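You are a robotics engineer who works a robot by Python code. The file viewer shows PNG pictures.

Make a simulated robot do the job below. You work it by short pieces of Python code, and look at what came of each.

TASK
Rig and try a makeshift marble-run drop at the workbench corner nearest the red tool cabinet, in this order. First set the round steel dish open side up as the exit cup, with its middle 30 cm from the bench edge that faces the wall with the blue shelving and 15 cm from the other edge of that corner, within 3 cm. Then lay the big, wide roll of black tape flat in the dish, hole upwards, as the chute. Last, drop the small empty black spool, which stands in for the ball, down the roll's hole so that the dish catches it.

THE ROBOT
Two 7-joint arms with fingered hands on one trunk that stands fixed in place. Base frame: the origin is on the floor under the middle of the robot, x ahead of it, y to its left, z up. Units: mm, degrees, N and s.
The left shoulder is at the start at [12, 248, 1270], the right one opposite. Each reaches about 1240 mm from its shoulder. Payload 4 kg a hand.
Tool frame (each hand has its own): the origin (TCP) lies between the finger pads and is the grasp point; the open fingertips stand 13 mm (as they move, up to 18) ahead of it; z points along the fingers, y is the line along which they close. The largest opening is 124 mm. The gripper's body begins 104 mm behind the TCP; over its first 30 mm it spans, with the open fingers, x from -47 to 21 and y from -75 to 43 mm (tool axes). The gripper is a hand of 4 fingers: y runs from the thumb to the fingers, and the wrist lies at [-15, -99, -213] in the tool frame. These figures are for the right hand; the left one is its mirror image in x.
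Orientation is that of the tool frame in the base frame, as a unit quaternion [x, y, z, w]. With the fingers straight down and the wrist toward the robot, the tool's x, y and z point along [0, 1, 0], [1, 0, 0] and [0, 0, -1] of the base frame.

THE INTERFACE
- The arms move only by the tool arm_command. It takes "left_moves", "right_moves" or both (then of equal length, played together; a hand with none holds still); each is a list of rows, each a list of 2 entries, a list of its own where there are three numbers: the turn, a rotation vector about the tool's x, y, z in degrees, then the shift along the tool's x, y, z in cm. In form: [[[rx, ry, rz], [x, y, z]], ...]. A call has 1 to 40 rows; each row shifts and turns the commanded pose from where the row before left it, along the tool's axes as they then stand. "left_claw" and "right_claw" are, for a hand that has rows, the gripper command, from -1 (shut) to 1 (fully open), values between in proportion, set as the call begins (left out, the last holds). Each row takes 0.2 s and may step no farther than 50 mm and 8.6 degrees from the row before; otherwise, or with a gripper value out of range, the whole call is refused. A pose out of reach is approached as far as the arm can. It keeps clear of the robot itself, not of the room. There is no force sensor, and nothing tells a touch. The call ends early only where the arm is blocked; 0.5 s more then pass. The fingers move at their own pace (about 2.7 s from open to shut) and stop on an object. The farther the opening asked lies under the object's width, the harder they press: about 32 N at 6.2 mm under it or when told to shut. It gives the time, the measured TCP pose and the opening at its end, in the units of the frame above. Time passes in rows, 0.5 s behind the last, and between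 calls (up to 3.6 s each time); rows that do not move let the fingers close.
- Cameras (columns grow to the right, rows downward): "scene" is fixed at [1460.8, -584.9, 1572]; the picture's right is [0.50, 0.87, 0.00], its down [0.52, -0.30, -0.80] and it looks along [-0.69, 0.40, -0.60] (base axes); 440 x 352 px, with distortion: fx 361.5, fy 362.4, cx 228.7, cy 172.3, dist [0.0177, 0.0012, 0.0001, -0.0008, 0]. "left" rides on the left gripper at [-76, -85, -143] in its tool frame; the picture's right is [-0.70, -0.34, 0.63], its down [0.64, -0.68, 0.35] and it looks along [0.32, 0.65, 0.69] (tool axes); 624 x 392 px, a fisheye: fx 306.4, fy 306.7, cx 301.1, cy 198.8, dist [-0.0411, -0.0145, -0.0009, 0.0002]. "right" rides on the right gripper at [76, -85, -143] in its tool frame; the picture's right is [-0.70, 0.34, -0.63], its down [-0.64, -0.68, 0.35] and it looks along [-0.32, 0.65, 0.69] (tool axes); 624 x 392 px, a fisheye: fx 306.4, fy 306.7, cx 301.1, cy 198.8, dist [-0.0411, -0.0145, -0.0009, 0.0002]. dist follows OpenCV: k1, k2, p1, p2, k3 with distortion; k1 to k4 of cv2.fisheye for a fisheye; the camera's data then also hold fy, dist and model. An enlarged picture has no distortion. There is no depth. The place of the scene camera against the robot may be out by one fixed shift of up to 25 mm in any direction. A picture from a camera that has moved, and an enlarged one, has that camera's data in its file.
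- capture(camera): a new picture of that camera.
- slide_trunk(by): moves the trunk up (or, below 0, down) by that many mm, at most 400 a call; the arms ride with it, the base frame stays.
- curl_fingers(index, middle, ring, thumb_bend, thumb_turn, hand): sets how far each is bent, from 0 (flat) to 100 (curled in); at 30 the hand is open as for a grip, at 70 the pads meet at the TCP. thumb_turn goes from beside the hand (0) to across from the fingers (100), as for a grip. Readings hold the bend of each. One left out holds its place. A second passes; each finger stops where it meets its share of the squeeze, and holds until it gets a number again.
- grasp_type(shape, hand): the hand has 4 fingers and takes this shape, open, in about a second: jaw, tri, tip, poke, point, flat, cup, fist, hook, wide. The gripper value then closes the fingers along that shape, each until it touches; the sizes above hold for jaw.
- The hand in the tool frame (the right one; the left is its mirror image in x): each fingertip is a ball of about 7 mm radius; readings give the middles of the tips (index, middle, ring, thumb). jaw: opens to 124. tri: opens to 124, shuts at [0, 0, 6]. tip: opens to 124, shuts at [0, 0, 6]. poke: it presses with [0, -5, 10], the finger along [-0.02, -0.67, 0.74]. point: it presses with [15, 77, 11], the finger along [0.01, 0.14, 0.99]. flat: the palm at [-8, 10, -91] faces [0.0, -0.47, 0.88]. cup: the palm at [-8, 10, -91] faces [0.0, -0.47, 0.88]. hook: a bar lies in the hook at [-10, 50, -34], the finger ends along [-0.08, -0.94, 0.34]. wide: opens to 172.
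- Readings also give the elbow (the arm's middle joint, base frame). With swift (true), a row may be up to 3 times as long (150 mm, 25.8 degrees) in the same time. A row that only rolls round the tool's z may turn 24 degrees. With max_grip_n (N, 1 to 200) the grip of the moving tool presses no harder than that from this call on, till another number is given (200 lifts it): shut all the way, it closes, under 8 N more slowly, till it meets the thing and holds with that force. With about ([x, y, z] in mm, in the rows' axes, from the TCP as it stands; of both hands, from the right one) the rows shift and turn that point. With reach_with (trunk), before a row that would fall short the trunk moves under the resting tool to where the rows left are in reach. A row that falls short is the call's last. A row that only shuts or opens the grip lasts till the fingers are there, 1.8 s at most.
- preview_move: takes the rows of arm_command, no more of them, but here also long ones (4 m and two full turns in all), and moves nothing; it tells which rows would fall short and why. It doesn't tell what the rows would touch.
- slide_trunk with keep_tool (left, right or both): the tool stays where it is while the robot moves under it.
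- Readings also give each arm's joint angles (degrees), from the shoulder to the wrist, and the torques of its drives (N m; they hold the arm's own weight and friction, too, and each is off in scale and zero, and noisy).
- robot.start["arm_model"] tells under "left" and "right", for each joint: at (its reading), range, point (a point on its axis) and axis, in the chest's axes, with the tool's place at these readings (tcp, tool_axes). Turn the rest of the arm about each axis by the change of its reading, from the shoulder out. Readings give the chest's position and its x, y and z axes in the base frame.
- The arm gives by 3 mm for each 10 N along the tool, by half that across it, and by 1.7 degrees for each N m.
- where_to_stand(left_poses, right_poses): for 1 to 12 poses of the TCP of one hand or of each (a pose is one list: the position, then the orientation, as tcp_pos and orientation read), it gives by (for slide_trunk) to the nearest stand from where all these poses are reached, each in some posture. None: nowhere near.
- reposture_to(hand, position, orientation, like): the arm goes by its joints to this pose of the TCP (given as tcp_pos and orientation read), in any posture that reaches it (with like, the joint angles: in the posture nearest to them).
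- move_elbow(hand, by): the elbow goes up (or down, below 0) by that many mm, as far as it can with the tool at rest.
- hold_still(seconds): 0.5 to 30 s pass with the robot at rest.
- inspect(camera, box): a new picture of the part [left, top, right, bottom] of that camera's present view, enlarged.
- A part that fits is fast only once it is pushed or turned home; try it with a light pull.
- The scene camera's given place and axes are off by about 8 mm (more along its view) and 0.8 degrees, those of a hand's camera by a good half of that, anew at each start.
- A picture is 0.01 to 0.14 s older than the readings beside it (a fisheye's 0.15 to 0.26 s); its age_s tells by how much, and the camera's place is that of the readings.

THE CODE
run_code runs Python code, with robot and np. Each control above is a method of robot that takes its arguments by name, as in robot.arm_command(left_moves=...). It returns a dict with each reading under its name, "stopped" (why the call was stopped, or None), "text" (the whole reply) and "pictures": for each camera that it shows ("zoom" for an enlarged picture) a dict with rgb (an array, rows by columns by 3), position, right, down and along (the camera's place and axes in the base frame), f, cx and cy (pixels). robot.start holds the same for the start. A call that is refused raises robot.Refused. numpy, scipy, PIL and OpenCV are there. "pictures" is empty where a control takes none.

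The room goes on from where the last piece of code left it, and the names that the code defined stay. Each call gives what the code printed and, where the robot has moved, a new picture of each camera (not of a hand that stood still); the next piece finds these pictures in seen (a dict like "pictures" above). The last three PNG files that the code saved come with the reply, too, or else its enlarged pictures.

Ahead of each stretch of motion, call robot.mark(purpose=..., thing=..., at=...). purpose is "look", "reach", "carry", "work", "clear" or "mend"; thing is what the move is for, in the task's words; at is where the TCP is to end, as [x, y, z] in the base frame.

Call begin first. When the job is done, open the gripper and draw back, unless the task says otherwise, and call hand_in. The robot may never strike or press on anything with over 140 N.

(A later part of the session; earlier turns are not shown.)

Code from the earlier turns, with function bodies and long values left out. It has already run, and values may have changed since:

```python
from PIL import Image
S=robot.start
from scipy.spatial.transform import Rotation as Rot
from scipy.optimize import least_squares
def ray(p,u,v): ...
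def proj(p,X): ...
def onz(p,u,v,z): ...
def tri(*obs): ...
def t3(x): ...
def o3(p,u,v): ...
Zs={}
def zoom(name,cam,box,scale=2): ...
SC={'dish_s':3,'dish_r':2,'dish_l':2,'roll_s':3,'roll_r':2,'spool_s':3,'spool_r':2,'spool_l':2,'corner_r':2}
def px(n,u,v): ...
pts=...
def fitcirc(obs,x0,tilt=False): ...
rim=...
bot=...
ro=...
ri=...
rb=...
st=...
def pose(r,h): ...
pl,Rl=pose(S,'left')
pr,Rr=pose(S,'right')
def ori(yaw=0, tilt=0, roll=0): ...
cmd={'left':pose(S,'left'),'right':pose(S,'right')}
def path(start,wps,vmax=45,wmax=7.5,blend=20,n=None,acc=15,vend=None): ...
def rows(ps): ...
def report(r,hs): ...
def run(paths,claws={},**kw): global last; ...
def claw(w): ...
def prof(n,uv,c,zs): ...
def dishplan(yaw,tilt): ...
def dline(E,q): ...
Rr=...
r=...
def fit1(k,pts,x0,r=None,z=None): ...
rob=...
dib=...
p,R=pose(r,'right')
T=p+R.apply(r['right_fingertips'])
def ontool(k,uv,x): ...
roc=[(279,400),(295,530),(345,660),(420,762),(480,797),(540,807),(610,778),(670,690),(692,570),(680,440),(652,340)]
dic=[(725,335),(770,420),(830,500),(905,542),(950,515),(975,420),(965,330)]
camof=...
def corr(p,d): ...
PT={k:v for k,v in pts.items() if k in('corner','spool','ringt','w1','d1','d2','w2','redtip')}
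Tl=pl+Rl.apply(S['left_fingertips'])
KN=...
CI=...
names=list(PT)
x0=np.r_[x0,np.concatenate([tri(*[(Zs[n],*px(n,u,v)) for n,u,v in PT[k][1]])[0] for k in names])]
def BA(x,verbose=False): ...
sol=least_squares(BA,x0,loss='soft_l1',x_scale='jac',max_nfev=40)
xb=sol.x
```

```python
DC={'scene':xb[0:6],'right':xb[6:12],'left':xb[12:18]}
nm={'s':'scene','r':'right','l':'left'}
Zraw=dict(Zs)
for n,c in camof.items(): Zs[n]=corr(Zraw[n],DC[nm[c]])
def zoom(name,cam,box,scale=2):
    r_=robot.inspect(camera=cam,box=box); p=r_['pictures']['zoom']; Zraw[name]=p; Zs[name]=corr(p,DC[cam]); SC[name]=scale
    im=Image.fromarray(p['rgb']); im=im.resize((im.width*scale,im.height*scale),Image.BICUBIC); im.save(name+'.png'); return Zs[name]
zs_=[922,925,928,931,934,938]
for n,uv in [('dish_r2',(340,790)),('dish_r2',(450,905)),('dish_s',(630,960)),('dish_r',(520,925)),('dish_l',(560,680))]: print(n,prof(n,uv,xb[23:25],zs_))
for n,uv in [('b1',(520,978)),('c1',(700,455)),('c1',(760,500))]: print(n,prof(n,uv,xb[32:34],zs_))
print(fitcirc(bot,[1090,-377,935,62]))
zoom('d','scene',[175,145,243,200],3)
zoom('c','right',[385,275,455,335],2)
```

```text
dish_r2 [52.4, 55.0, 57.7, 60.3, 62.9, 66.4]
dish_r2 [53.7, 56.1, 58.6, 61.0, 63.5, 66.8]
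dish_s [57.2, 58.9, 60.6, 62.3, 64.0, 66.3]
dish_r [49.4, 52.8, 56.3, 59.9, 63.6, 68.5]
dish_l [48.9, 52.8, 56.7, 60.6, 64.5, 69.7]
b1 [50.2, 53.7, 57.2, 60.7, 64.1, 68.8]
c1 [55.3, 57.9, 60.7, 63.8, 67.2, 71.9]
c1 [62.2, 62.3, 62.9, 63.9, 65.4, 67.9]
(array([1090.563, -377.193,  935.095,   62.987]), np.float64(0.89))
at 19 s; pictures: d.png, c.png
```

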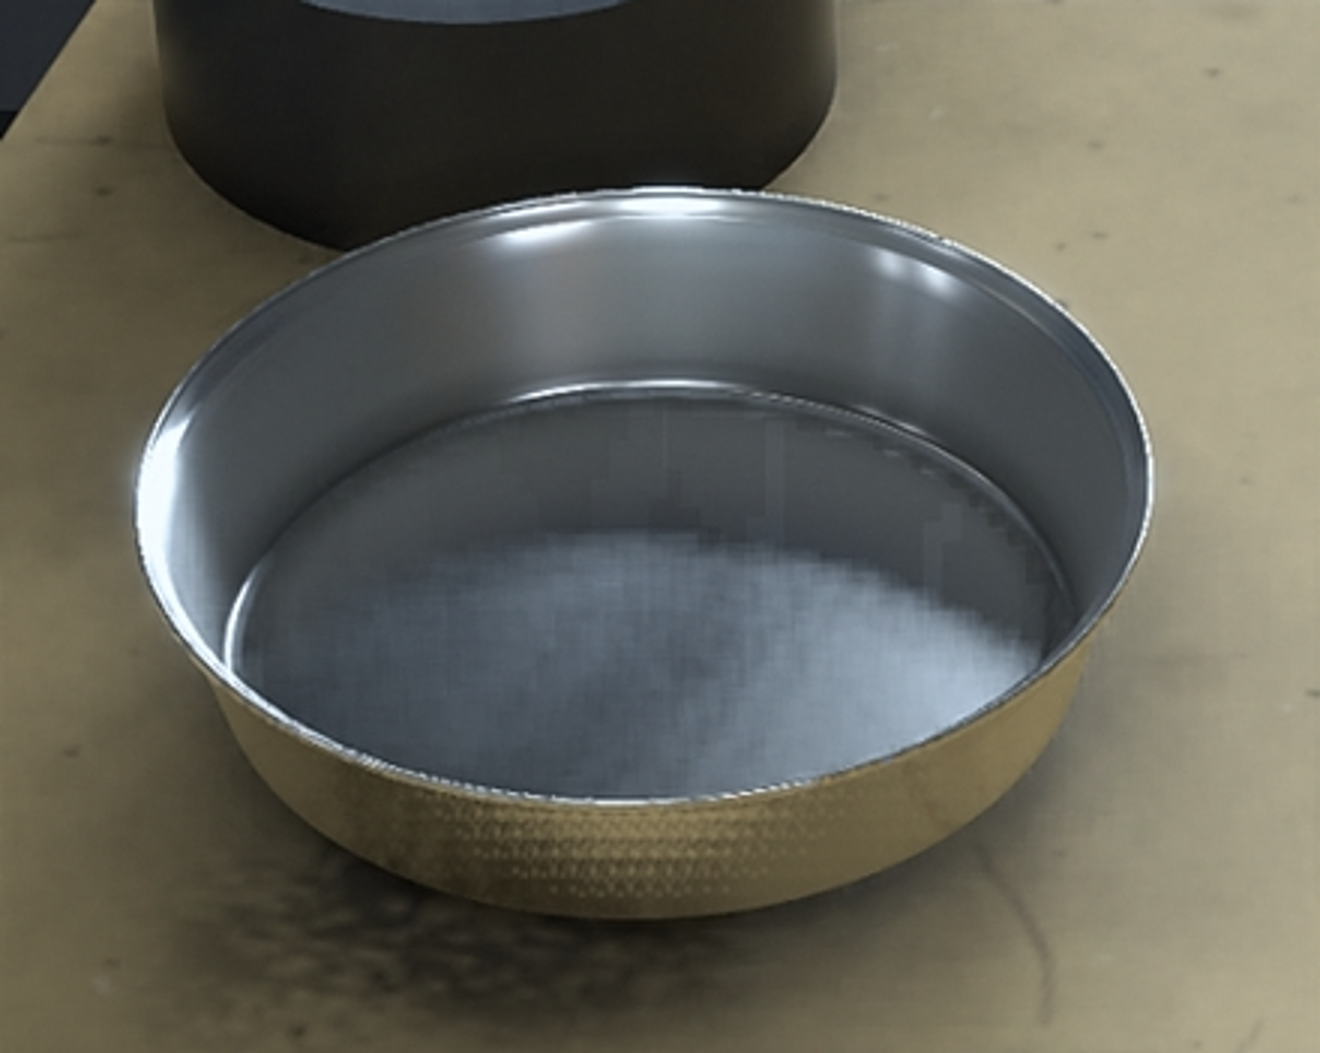

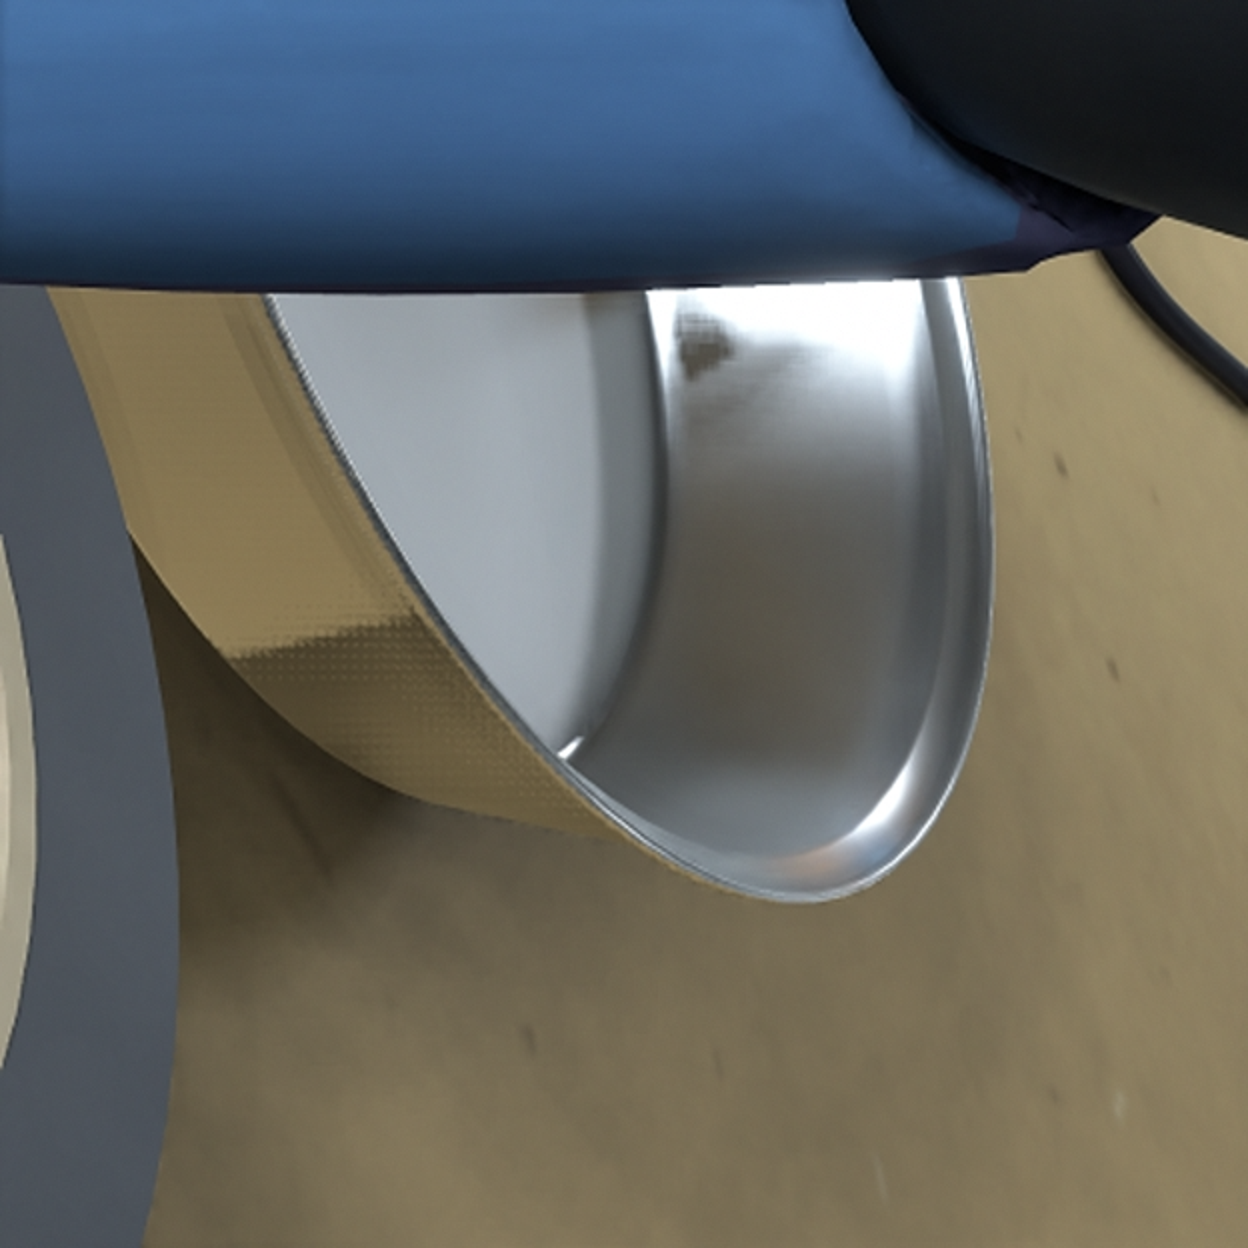

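```python
roll=xb[30:32].copy(); dishc=xb[32:34].copy()
Rr_=ori(20,4); u20=Rr_.apply([0,1,0])[:2]; u20/=np.linalg.norm(u20); l20=np.array([-u20[1],u20[0]])
gr=np.r_[roll+42.6*u20+4*l20,962.]
ps=path(cmd['right'],[(gr+[-40,20,52],Rr_),(gr+[0,0,36],Rr_)],vmax=36,acc=12,blend=14)
gplace=np.r_[dishc+42.6*u20+4*l20,974]
chain=ps+[(gr,Rr_),(gr+[0,0,70],Rr_),(gplace+[0,0,60],ori(20,10)),(gplace,ori(20,10))]
pv=robot.preview_move(right_moves=rows(chain))['text']; print(gr,pv)
if pv.startswith('every'):
    robot.mark(purpose='reach',thing='roll of black tape',at=gr.round().tolist())
    r=run({'right':ps})
    zoom('a','right',[140,140,370,392],2)
    zoom('b','scene',[165,95,265,175],3)
```

```text
[ 604.04026304 -156.14093179  962.        ] every row is in reach
right fingertips at the last pose, as now bent (base frame): [[792.0, -196.0, 972.0], [797.0, -212.0, 972.0], [803.0, -227.0, 977.0], [742.0, -223.0, 960.0]]
right tcp [ 603.4 -156.3  995.3] err [-0.6 -0.2 -2.7] [ 0.31 -0.22  0.21] grip 41.4 bend [57.0, 57.0, 56.0, 57.0, 100.0] 
 tips [[7.8, 28.1, 4.6], [-8.6, 28.7, 4.7], [-24.9, 29.2, -0.4], [0.3, -28.5, 6.4]] 
 elbow [306.2, -643.9, 1111.2] q [59.8, 53.2, -63.4, 130.2, -135.2, 75.7, -128.3] 
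 tq [35.8, 8.87, 13.22, 4.68, -0.64, -0.32, -0.03]
t 21.0 stopped None chest [-21.8, -1.3, 1267.8]
at 21 s; pictures: scene, right, a.png, b.png
```

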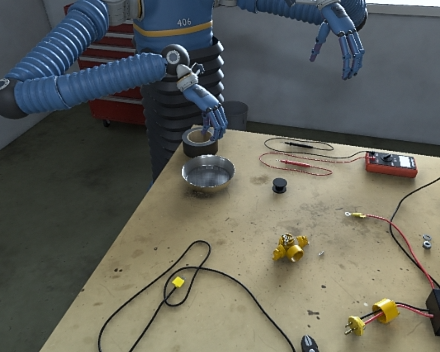

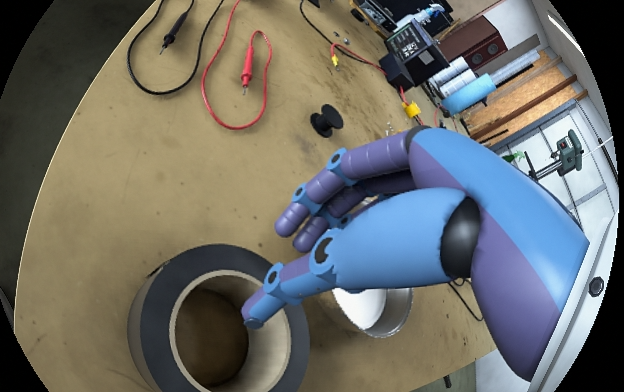

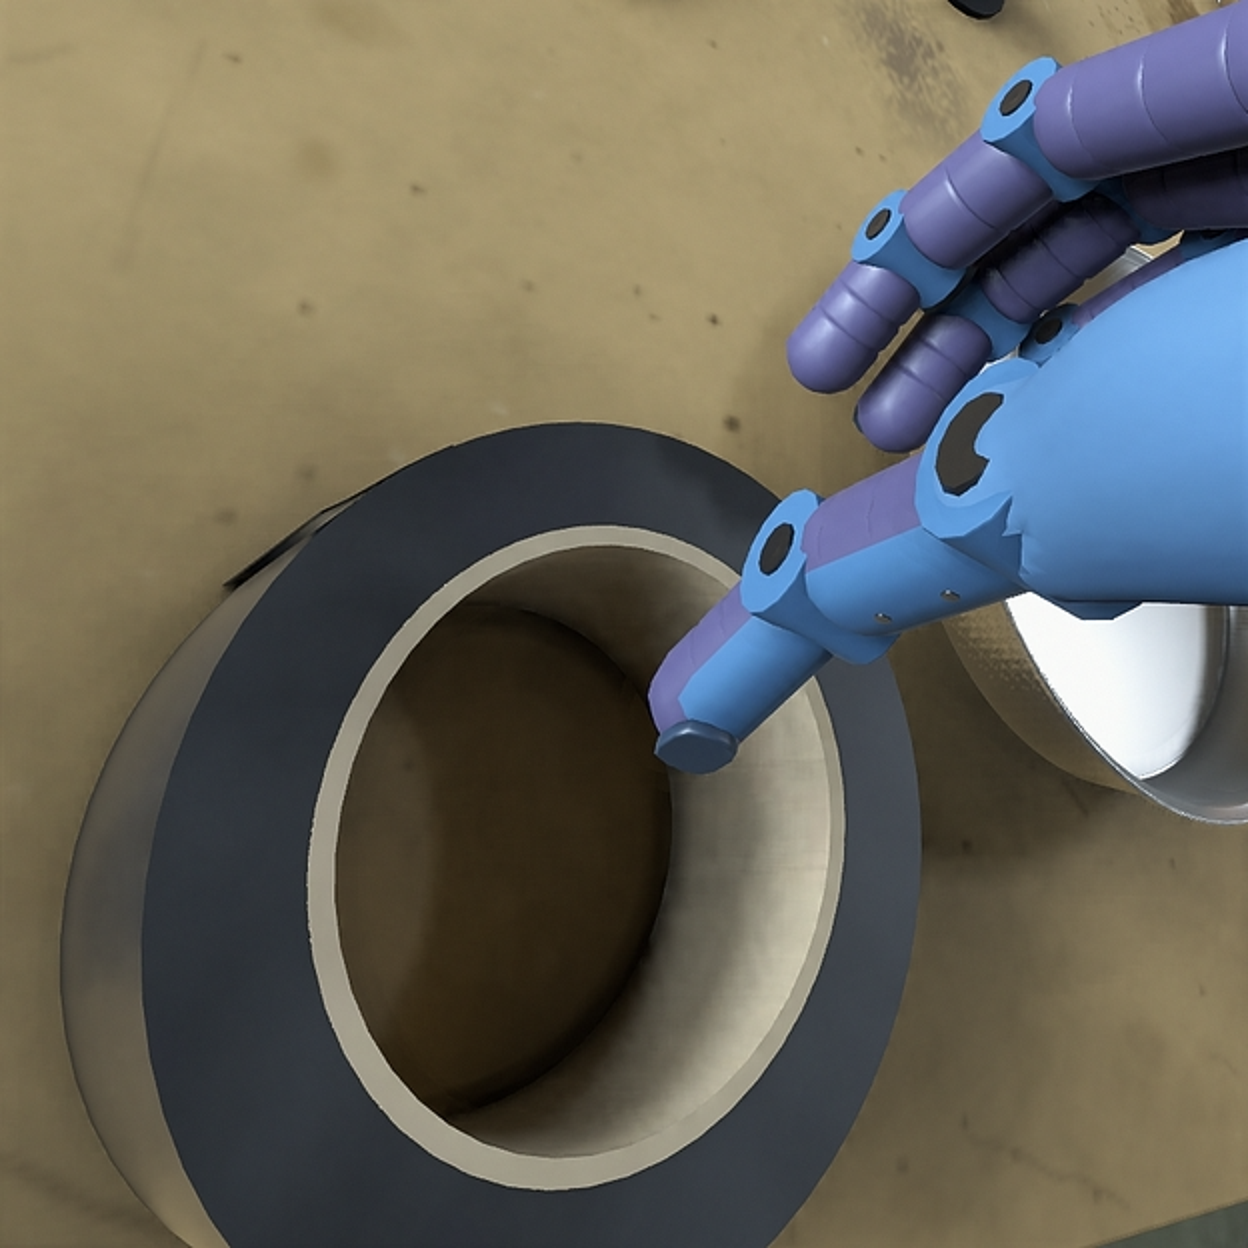

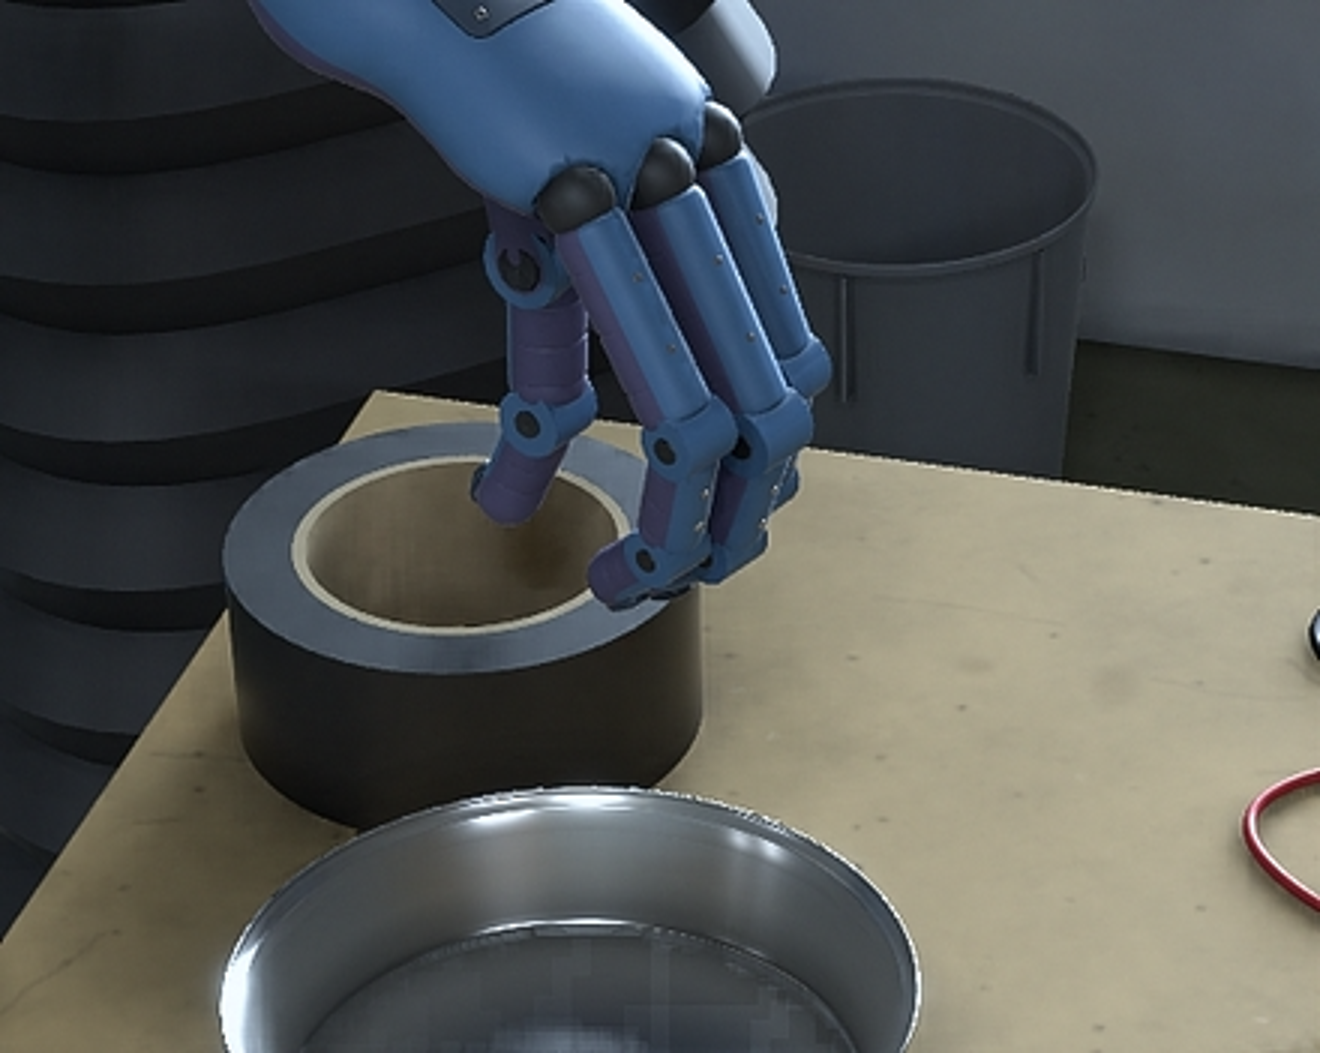

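```python
oa=[(580,422),(450,447),(330,520),(230,650),(165,800),(142,960),(160,1120),(215,1235),(680,440),(770,495),(905,715),(922,850),(900,1020),(840,1160),(780,1240)]
ia=[(600,545),(500,570),(420,640),(360,745),(334,890),(360,1025),(440,1118),(545,1157),(670,1118),(770,1010),(828,870),(820,730),(690,566)]
ob_=[(223,562),(270,480),(360,438),(460,423),(300,644),(380,668),(470,673),(560,658),(630,440)]
print(fit1('a',oa,[560,-170,968],r=57.6),fit1('a',ia,[560,-170,968],r=37.5),fit1('a',oa,[560,-170,57],z=969.5))
print(fit1('b',ob_,[560,-170,57],z=969.5))
print(fitcirc({'a':oa,'b':ob_},[565,-174,969,57.6]))
p,R=pose(r,'right'); T=p+R.apply(r['right_fingertips'])
print('scene proj',((proj(Zs['b'],T)+.5)*3-.5).round()); print('hand proj',((proj(Zs['a'],T)+.5)*2-.5).round())
print('thumb ip',tri((Zs['a'],*px('a',777,547)),(Zs['b'],*px('b',525,424))),ontool('a',(777,547),11),ontool('b',(525,424),-9))
print('ix dip',ontool('a',(878,224),19),'ring dip',ontool('b',(645,560),-36),ontool('b',(645,560),-39))
```

```text
(array([ 566.1, -174.9,  968.4]), np.float64(0.29)) (array([ 565.9, -173.8,  969.3]), np.float64(0.48)) (array([ 565.6, -174.5,   57.2]), np.float64(0.29))
(array([ 565.6, -172.4,   58.3]), np.float64(1.1))
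(array([ 565.596, -174.116,  969.886,   57.332]), np.float64(0.98))
scene proj [[712. 538.]
 [667. 568.]
 [620. 579.]
 [513. 493.]]
hand proj [[826. 350.]
 [895. 406.]
 [980. 453.]
 [704. 693.]]
thumb ip (array([ 583.1, -158.1, 1007.3]), [5.7, 5.7]) [ 11.  -16.4 -16.6] [ -9.  -12.1 -21.1]
ix dip [ 19.   36.8 -17.1] ring dip [-36.   48.6 -16.6] [-39.   51.5 -18.9]
at 21 s; pictures: none, as the robot has not moved
```

```python
r=run({'right':path(cmd['right'],[(gr+[0.6,0.2,1.8],Rr_)],vmax=14,acc=7)})
if abs(r['right_tcp_pos'][2]-962)<2.5 and not r['stopped']:
    r=run({'right':[cmd['right']]*2},{'right':-1})
zoom('a','right',[140,140,370,392],2)
zoom('b','scene',[165,95,265,175],3)
```

```text
right tcp [ 603.9 -156.4  960.7] err [-0.7 -0.5 -3.1] [ 0.31 -0.22  0.21] grip 41.4 bend [57.0, 57.0, 56.0, 57.0, 100.0] 
 tips [[7.8, 28.1, 4.6], [-8.6, 28.7, 4.7], [-24.9, 29.2, -0.4], [0.3, -28.5, 6.4]] 
 elbow [301.9, -643.9, 1096.7] q [57.2, 53.2, -64.9, 129.3, -138.7, 73.3, -128.0] 
 tq [36.0, 10.51, 14.08, 5.14, -0.64, -0.44, -0.04]
t 22.0 stopped None chest [-21.8, -1.3, 1267.8]
right tcp [ 604.1 -156.4  961.2] err [-0.5 -0.5 -2.6] [ 0.25 -0.32  0.21] grip 18.9 bend [64.0, 63.0, 65.0, 65.0, 100.0] 
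 tips [[8.4, 17.7, 4.3], [-8.7, 17.0, 4.4], [-24.6, 13.6, 0.6], [-0.6, -15.7, 7.3]] 
 elbow [301.9, -643.9, 1096.7] q [57.2, 53.2, -64.9, 129.3, -138.7, 73.2, -128.0] 
 tq [34.75, 10.5, 13.38, 5.39, -0.54, -0.49, -0.09]
t 23.3 stopped None chest [-21.8, -1.2, 1267.8]
at 23 s; pictures: scene, right, a.png, b.png
```

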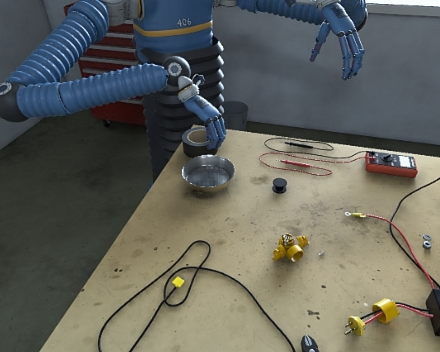

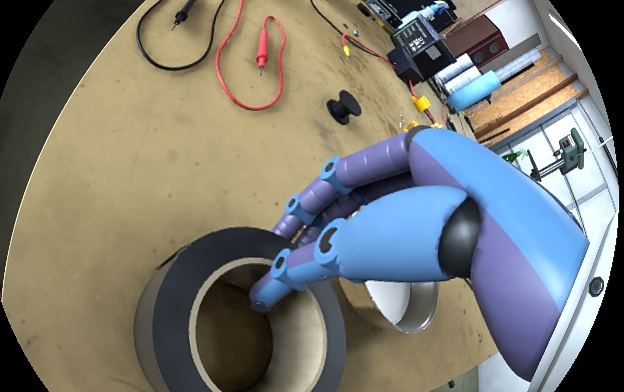

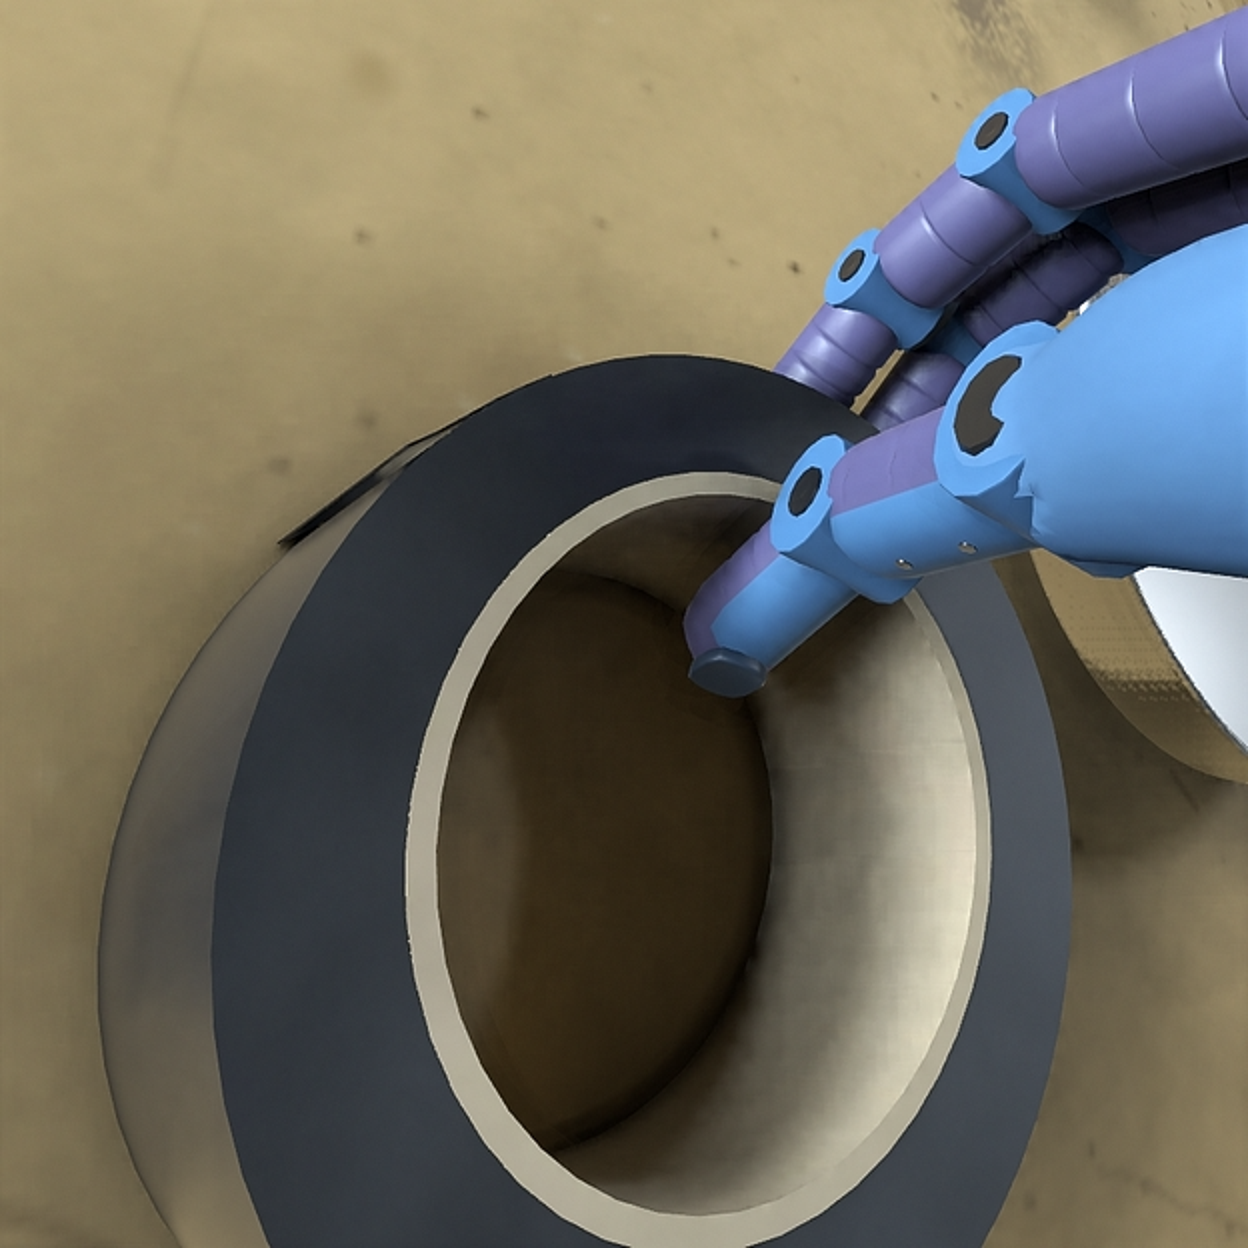

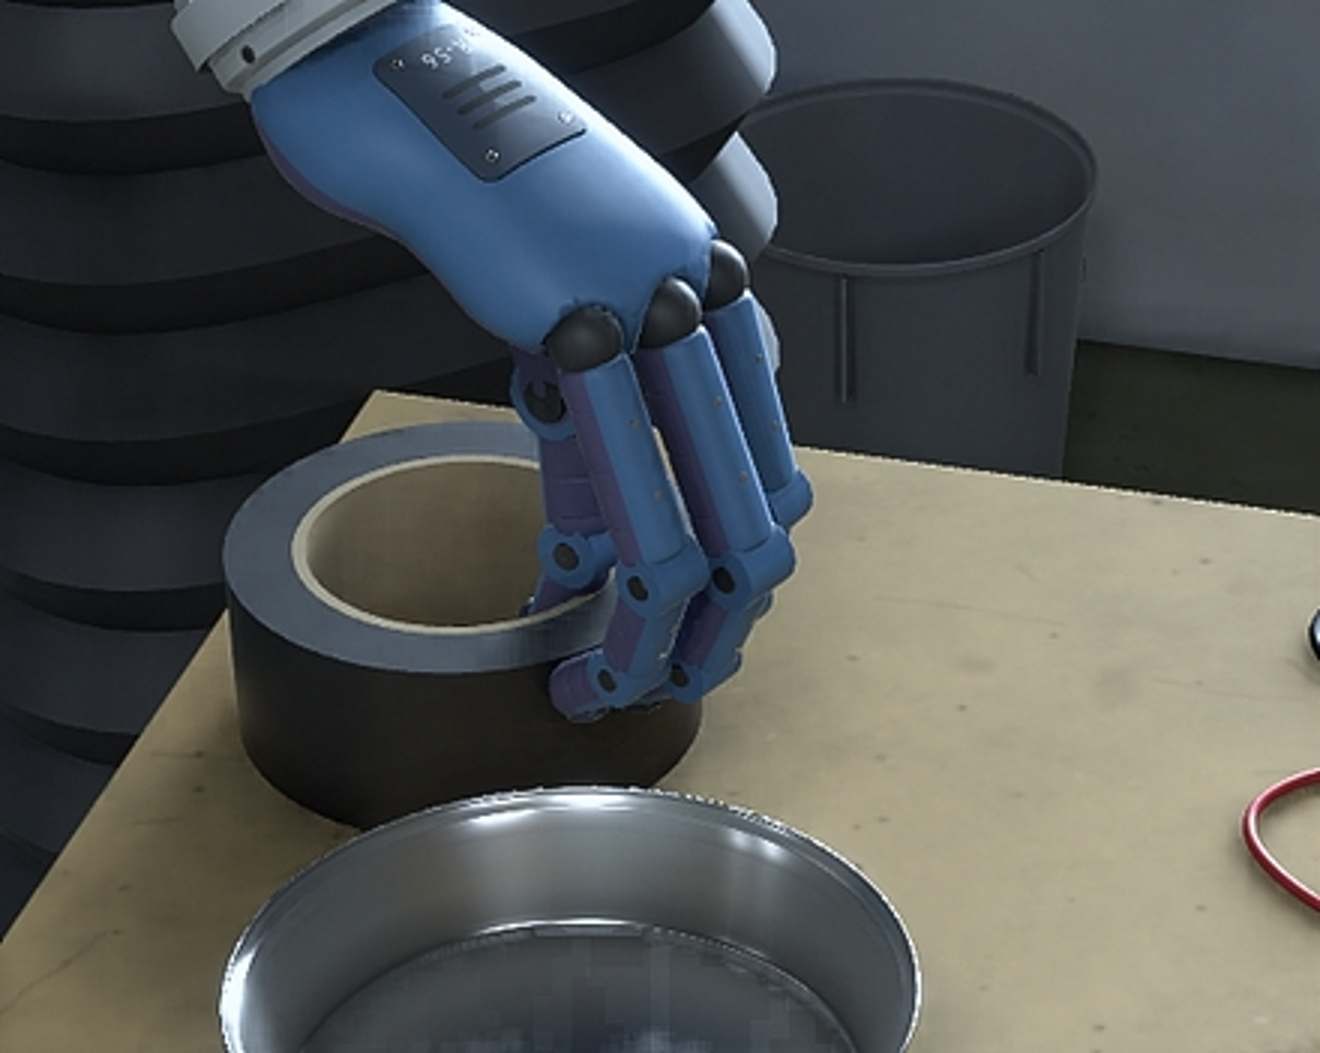

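```python
robot.mark(purpose='carry',thing='roll of black tape',at=gplace.round().tolist())
r=run({'right':path(cmd['right'],[(cmd['right'][0]+[0,0,30],Rr_)],vmax=12,acc=6)})
zoom('a','right',[120,190,370,392],2)
zoom('b','scene',[165,95,265,175],3)
```

```text
right tcp [ 604.  -156.7  991.1] err [-0.6 -0.8 -2.7] [ 0.35 -0.39  0.14] grip 15.2 bend [63.0, 63.0, 67.0, 66.0, 100.0] 
 tips [[8.8, 17.4, 5.4], [-9.3, 18.7, 4.2], [-25.6, 13.0, -0.3], [1.2, -10.2, 7.9]] 
 elbow [311.6, -643.7, 1107.6] q [59.5, 53.3, -63.6, 130.1, -135.8, 75.2, -128.2] 
 tq [37.28, 9.38, 14.54, 5.27, -0.61, -0.58, -0.14]
t 24.5 stopped None chest [-21.6, -1.2, 1267.8]
at 25 s; pictures: scene, right, a.png, b.png
```

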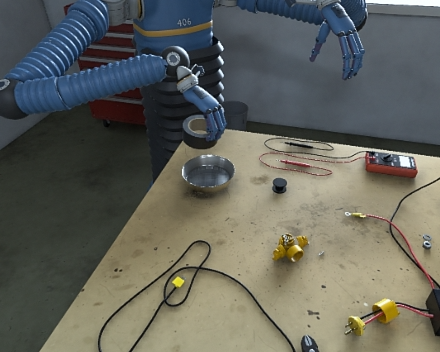

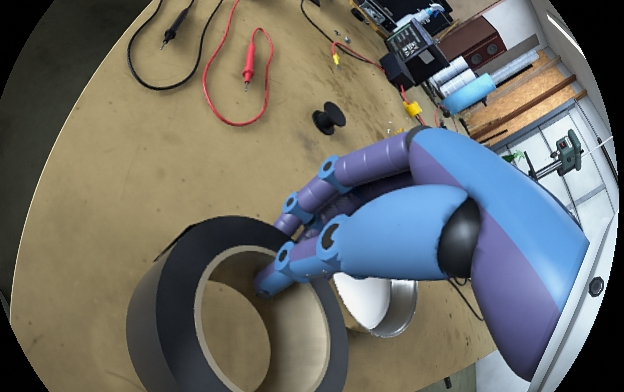

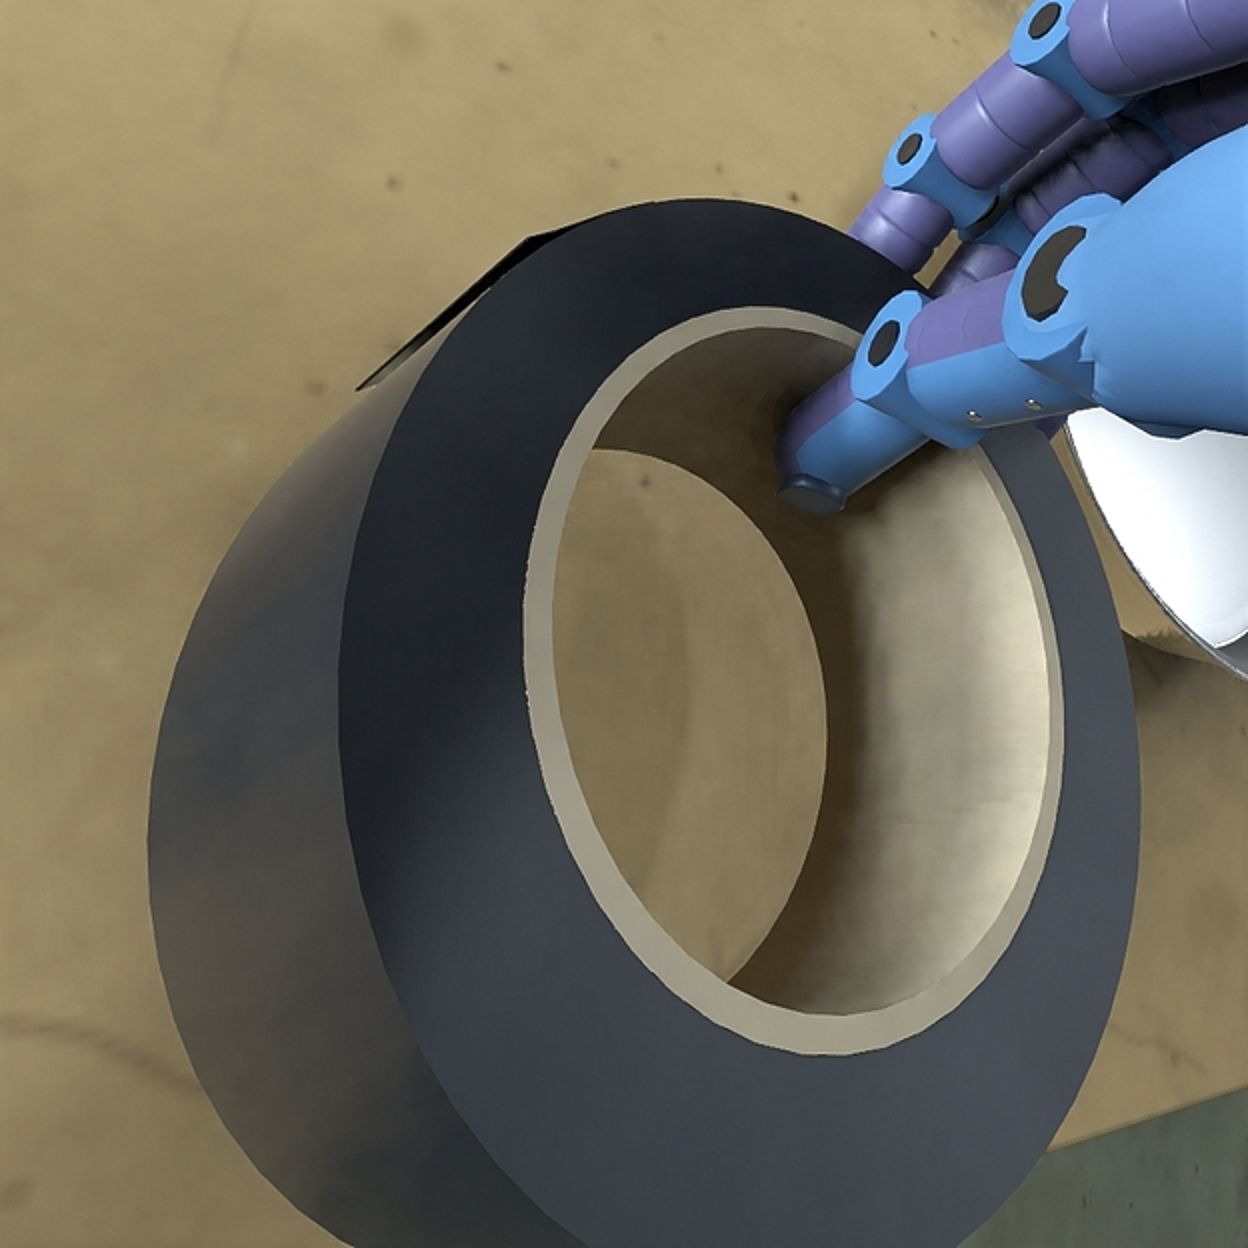

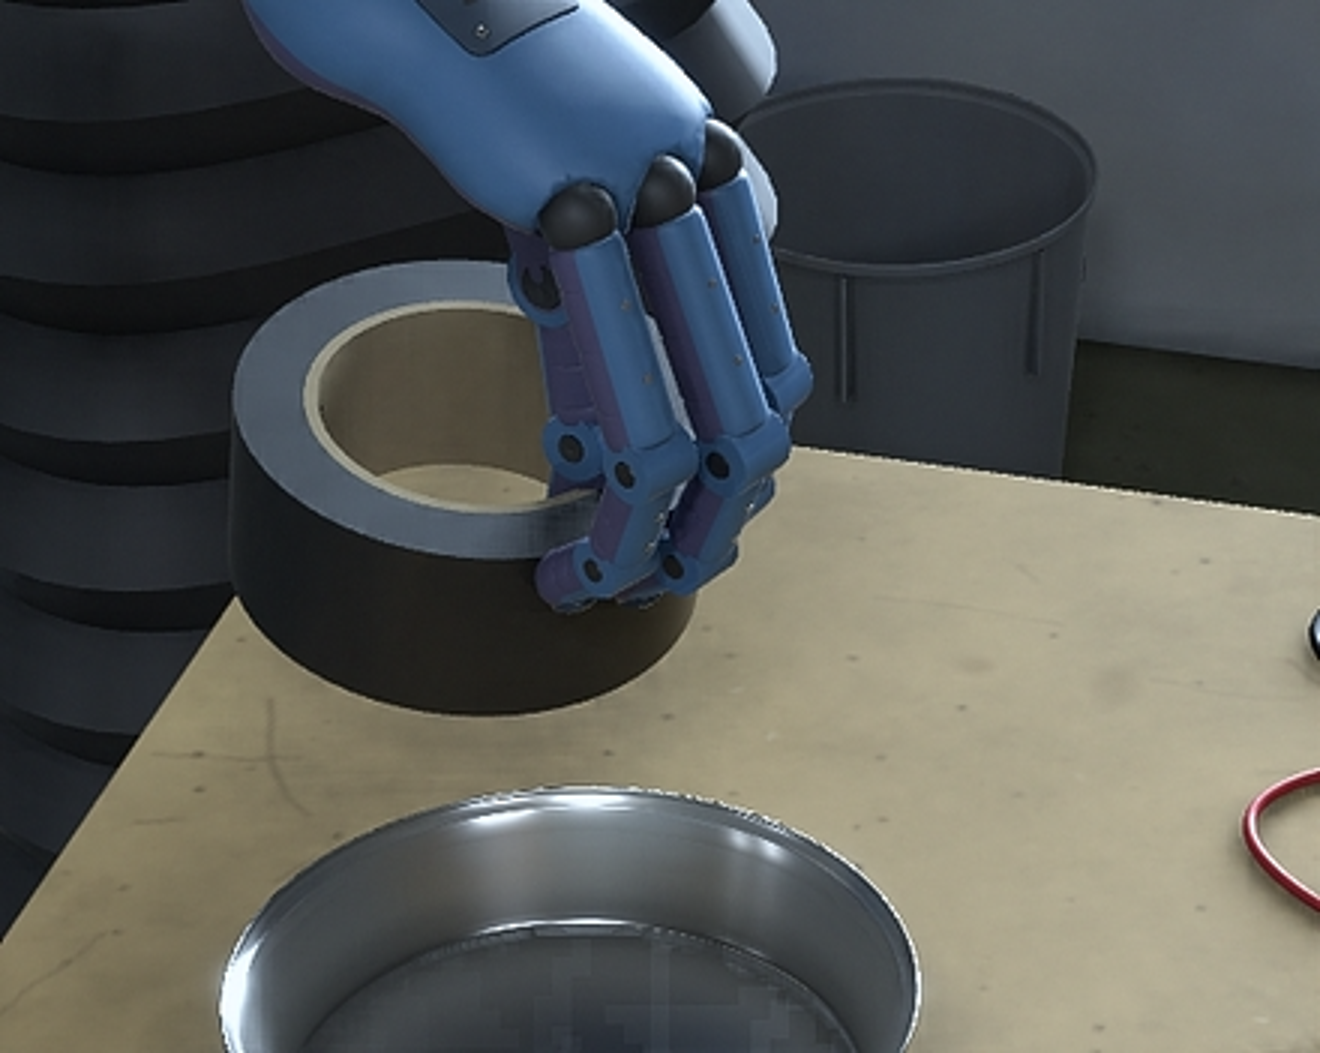

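```python
def fitroll(G,x0):
    RR=[(ray(Zs[k],*px(k,u,v)),rad,dz) for k,rad,dz,l in G for u,v in l]
    def res(x):
        n=np.array([x[3],x[4],1.]);n/=np.linalg.norm(n);out=[]
        for (o,d),rad,dz in RR:
            c=x[:3]+dz*n; out.append(np.linalg.norm(o+d*((c-o)@n/(d@n))-c)-rad)
        return out
    s=least_squares(res,list(x0)+[0,0]); n=np.array([s.x[3],s.x[4],1.]);n/=np.linalg.norm(n)
    print('top centre',s.x[:3].round(1),'n',n.round(3),'tilt',np.degrees(np.arccos(n[2])).round(1),'toward',np.degrees(np.arctan2(n[1],n[0])).round(),'rms',np.std(s.fun).round(2)); return s.x[:3],n
Ga=[('a',57.5,0,[(700,198),(600,214),(480,298),(390,445),(345,600),(340,750),(375,930),(450,1090),(560,1225),(800,214),(900,266),(1080,510),(1125,650),(1141,810),(1120,970),(1060,1125),(980,1225)]),
('a',37.5,0,[(765,328),(680,352),(600,435),(557,550),(555,680),(590,810),(660,925),(750,993),(840,1016),(930,990),(1010,910),(1048,770),(1040,620),(1000,490)]),
('a',57.5,-47.6,[(300,455),(200,600),(155,750),(150,900),(190,1060),(260,1170),(340,1238)]),
('a',37.5,-47.6,[(610,449),(700,482),(780,565),(825,700),(815,830),(760,950)])]
Gb=[('b',57.5,0,[(233,400),(270,322),(350,276),(460,260),(270,478),(360,535),(480,558)]),('b',57.5,-47.6,[(245,605),(320,675),(400,705),(490,716),(600,695),(670,650)])]
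fitroll(Ga,[566,-174,1005]); c_,n_=fitroll(Ga+Gb,[566,-174,1005])
p,R=pose(r,'right'); cT=R.inv().apply(c_-p); nT=R.inv().apply(n_); print(cT,nT)
print([round(float((p+R.apply(t)-c_)@n_),1) for t in r['right_fingertips']])
```

```text
top centre [ 568.  -168.1 1007.6] n [0.164 0.043 0.985] tilt 9.8 toward 15.0 rms 0.47
top centre [ 567.9 -168.5 1007.5] n [0.162 0.036 0.986] tilt 9.6 toward 12.0 rms 0.47
[  1.40648181 -36.54629404 -19.28900501] [-0.01885254  0.24110359 -0.97031626]
[-11.1, -9.3, -6.0, -20.0]
at 25 s; pictures: none, as the robot has not moved
```

```python
def level(n):
    ax=np.cross(n,[0,0,1.]); s=np.linalg.norm(ax); return Rot.from_rotvec(ax/s*np.arcsin(s))
dR=level(n_); Rm=dR*R; Rc=dR*cmd['right'][1]; off=cmd['right'][0]-p
def tcp_for(top): return np.array(top,float)-Rm.apply(cT)+off
w1=tcp_for([c_[0]+12,c_[1]-5,1036]); w2=tcp_for([dishc[0]-20,dishc[1]+8,1038]); w3=tcp_for([dishc[0],dishc[1],1021])
gplace=tcp_for([dishc[0],dishc[1],982])
ps=path(cmd['right'],[(w1,Rc),(w2,Rc),(w3,Rc)],vmax=28,acc=8,blend=10)
print(np.array([q[0]+q[1].apply(cT)-off for q in ps]).round())
pv=robot.preview_move(right_moves=rows(ps+[(gplace,Rc)]))['text']; print(pv)
if pv.startswith('every'):
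    robot.mark(purpose='carry',thing='roll of black tape',at=gplace.round().tolist())
    r=run({'right':ps})
    zoom('a','right',[120,190,370,392],2)
    zoom('b','scene',[160,115,265,199],3)
```

```text
[[ 568. -168. 1008.]
 [ 570. -169. 1012.]
 [ 574. -171. 1022.]
 [ 582. -174. 1033.]
 [ 604. -182. 1037.]
 [ 628. -192. 1037.]
 [ 652. -201. 1037.]
 [ 676. -210. 1038.]
 [ 700. -219. 1038.]
 [ 716. -226. 1032.]
 [ 726. -230. 1025.]
 [ 730. -231. 1021.]]
every row is in reach
right fingertips at the last pose, as now bent (base frame): [[782.0, -204.0, 972.0], [788.0, -221.0, 972.0], [788.0, -239.0, 976.0], [760.0, -221.0, 962.0]]
right tcp [ 767.7 -219.5 1012.6] err [-1.  -1.1 -1.2] [ 0.   -0.41  0.13] grip 15.3 bend [63.0, 63.0, 66.0, 66.0, 100.0] 
 tips [[10.3, 17.6, 5.0], [-8.8, 18.5, 6.3], [-25.2, 12.3, 1.4], [0.6, -10.0, 7.7]] 
 elbow [320.4, -642.8, 1119.4] q [61.9, 52.5, -61.7, 112.1, -135.4, 59.4, -140.8] 
 tq [42.94, 9.37, 16.76, 5.27, -0.6, -0.73, -0.04]
t 27.9 stopped None chest [-21.6, -2.1, 1267.3]
at 28 s; pictures: scene, right, a.png, b.png
```

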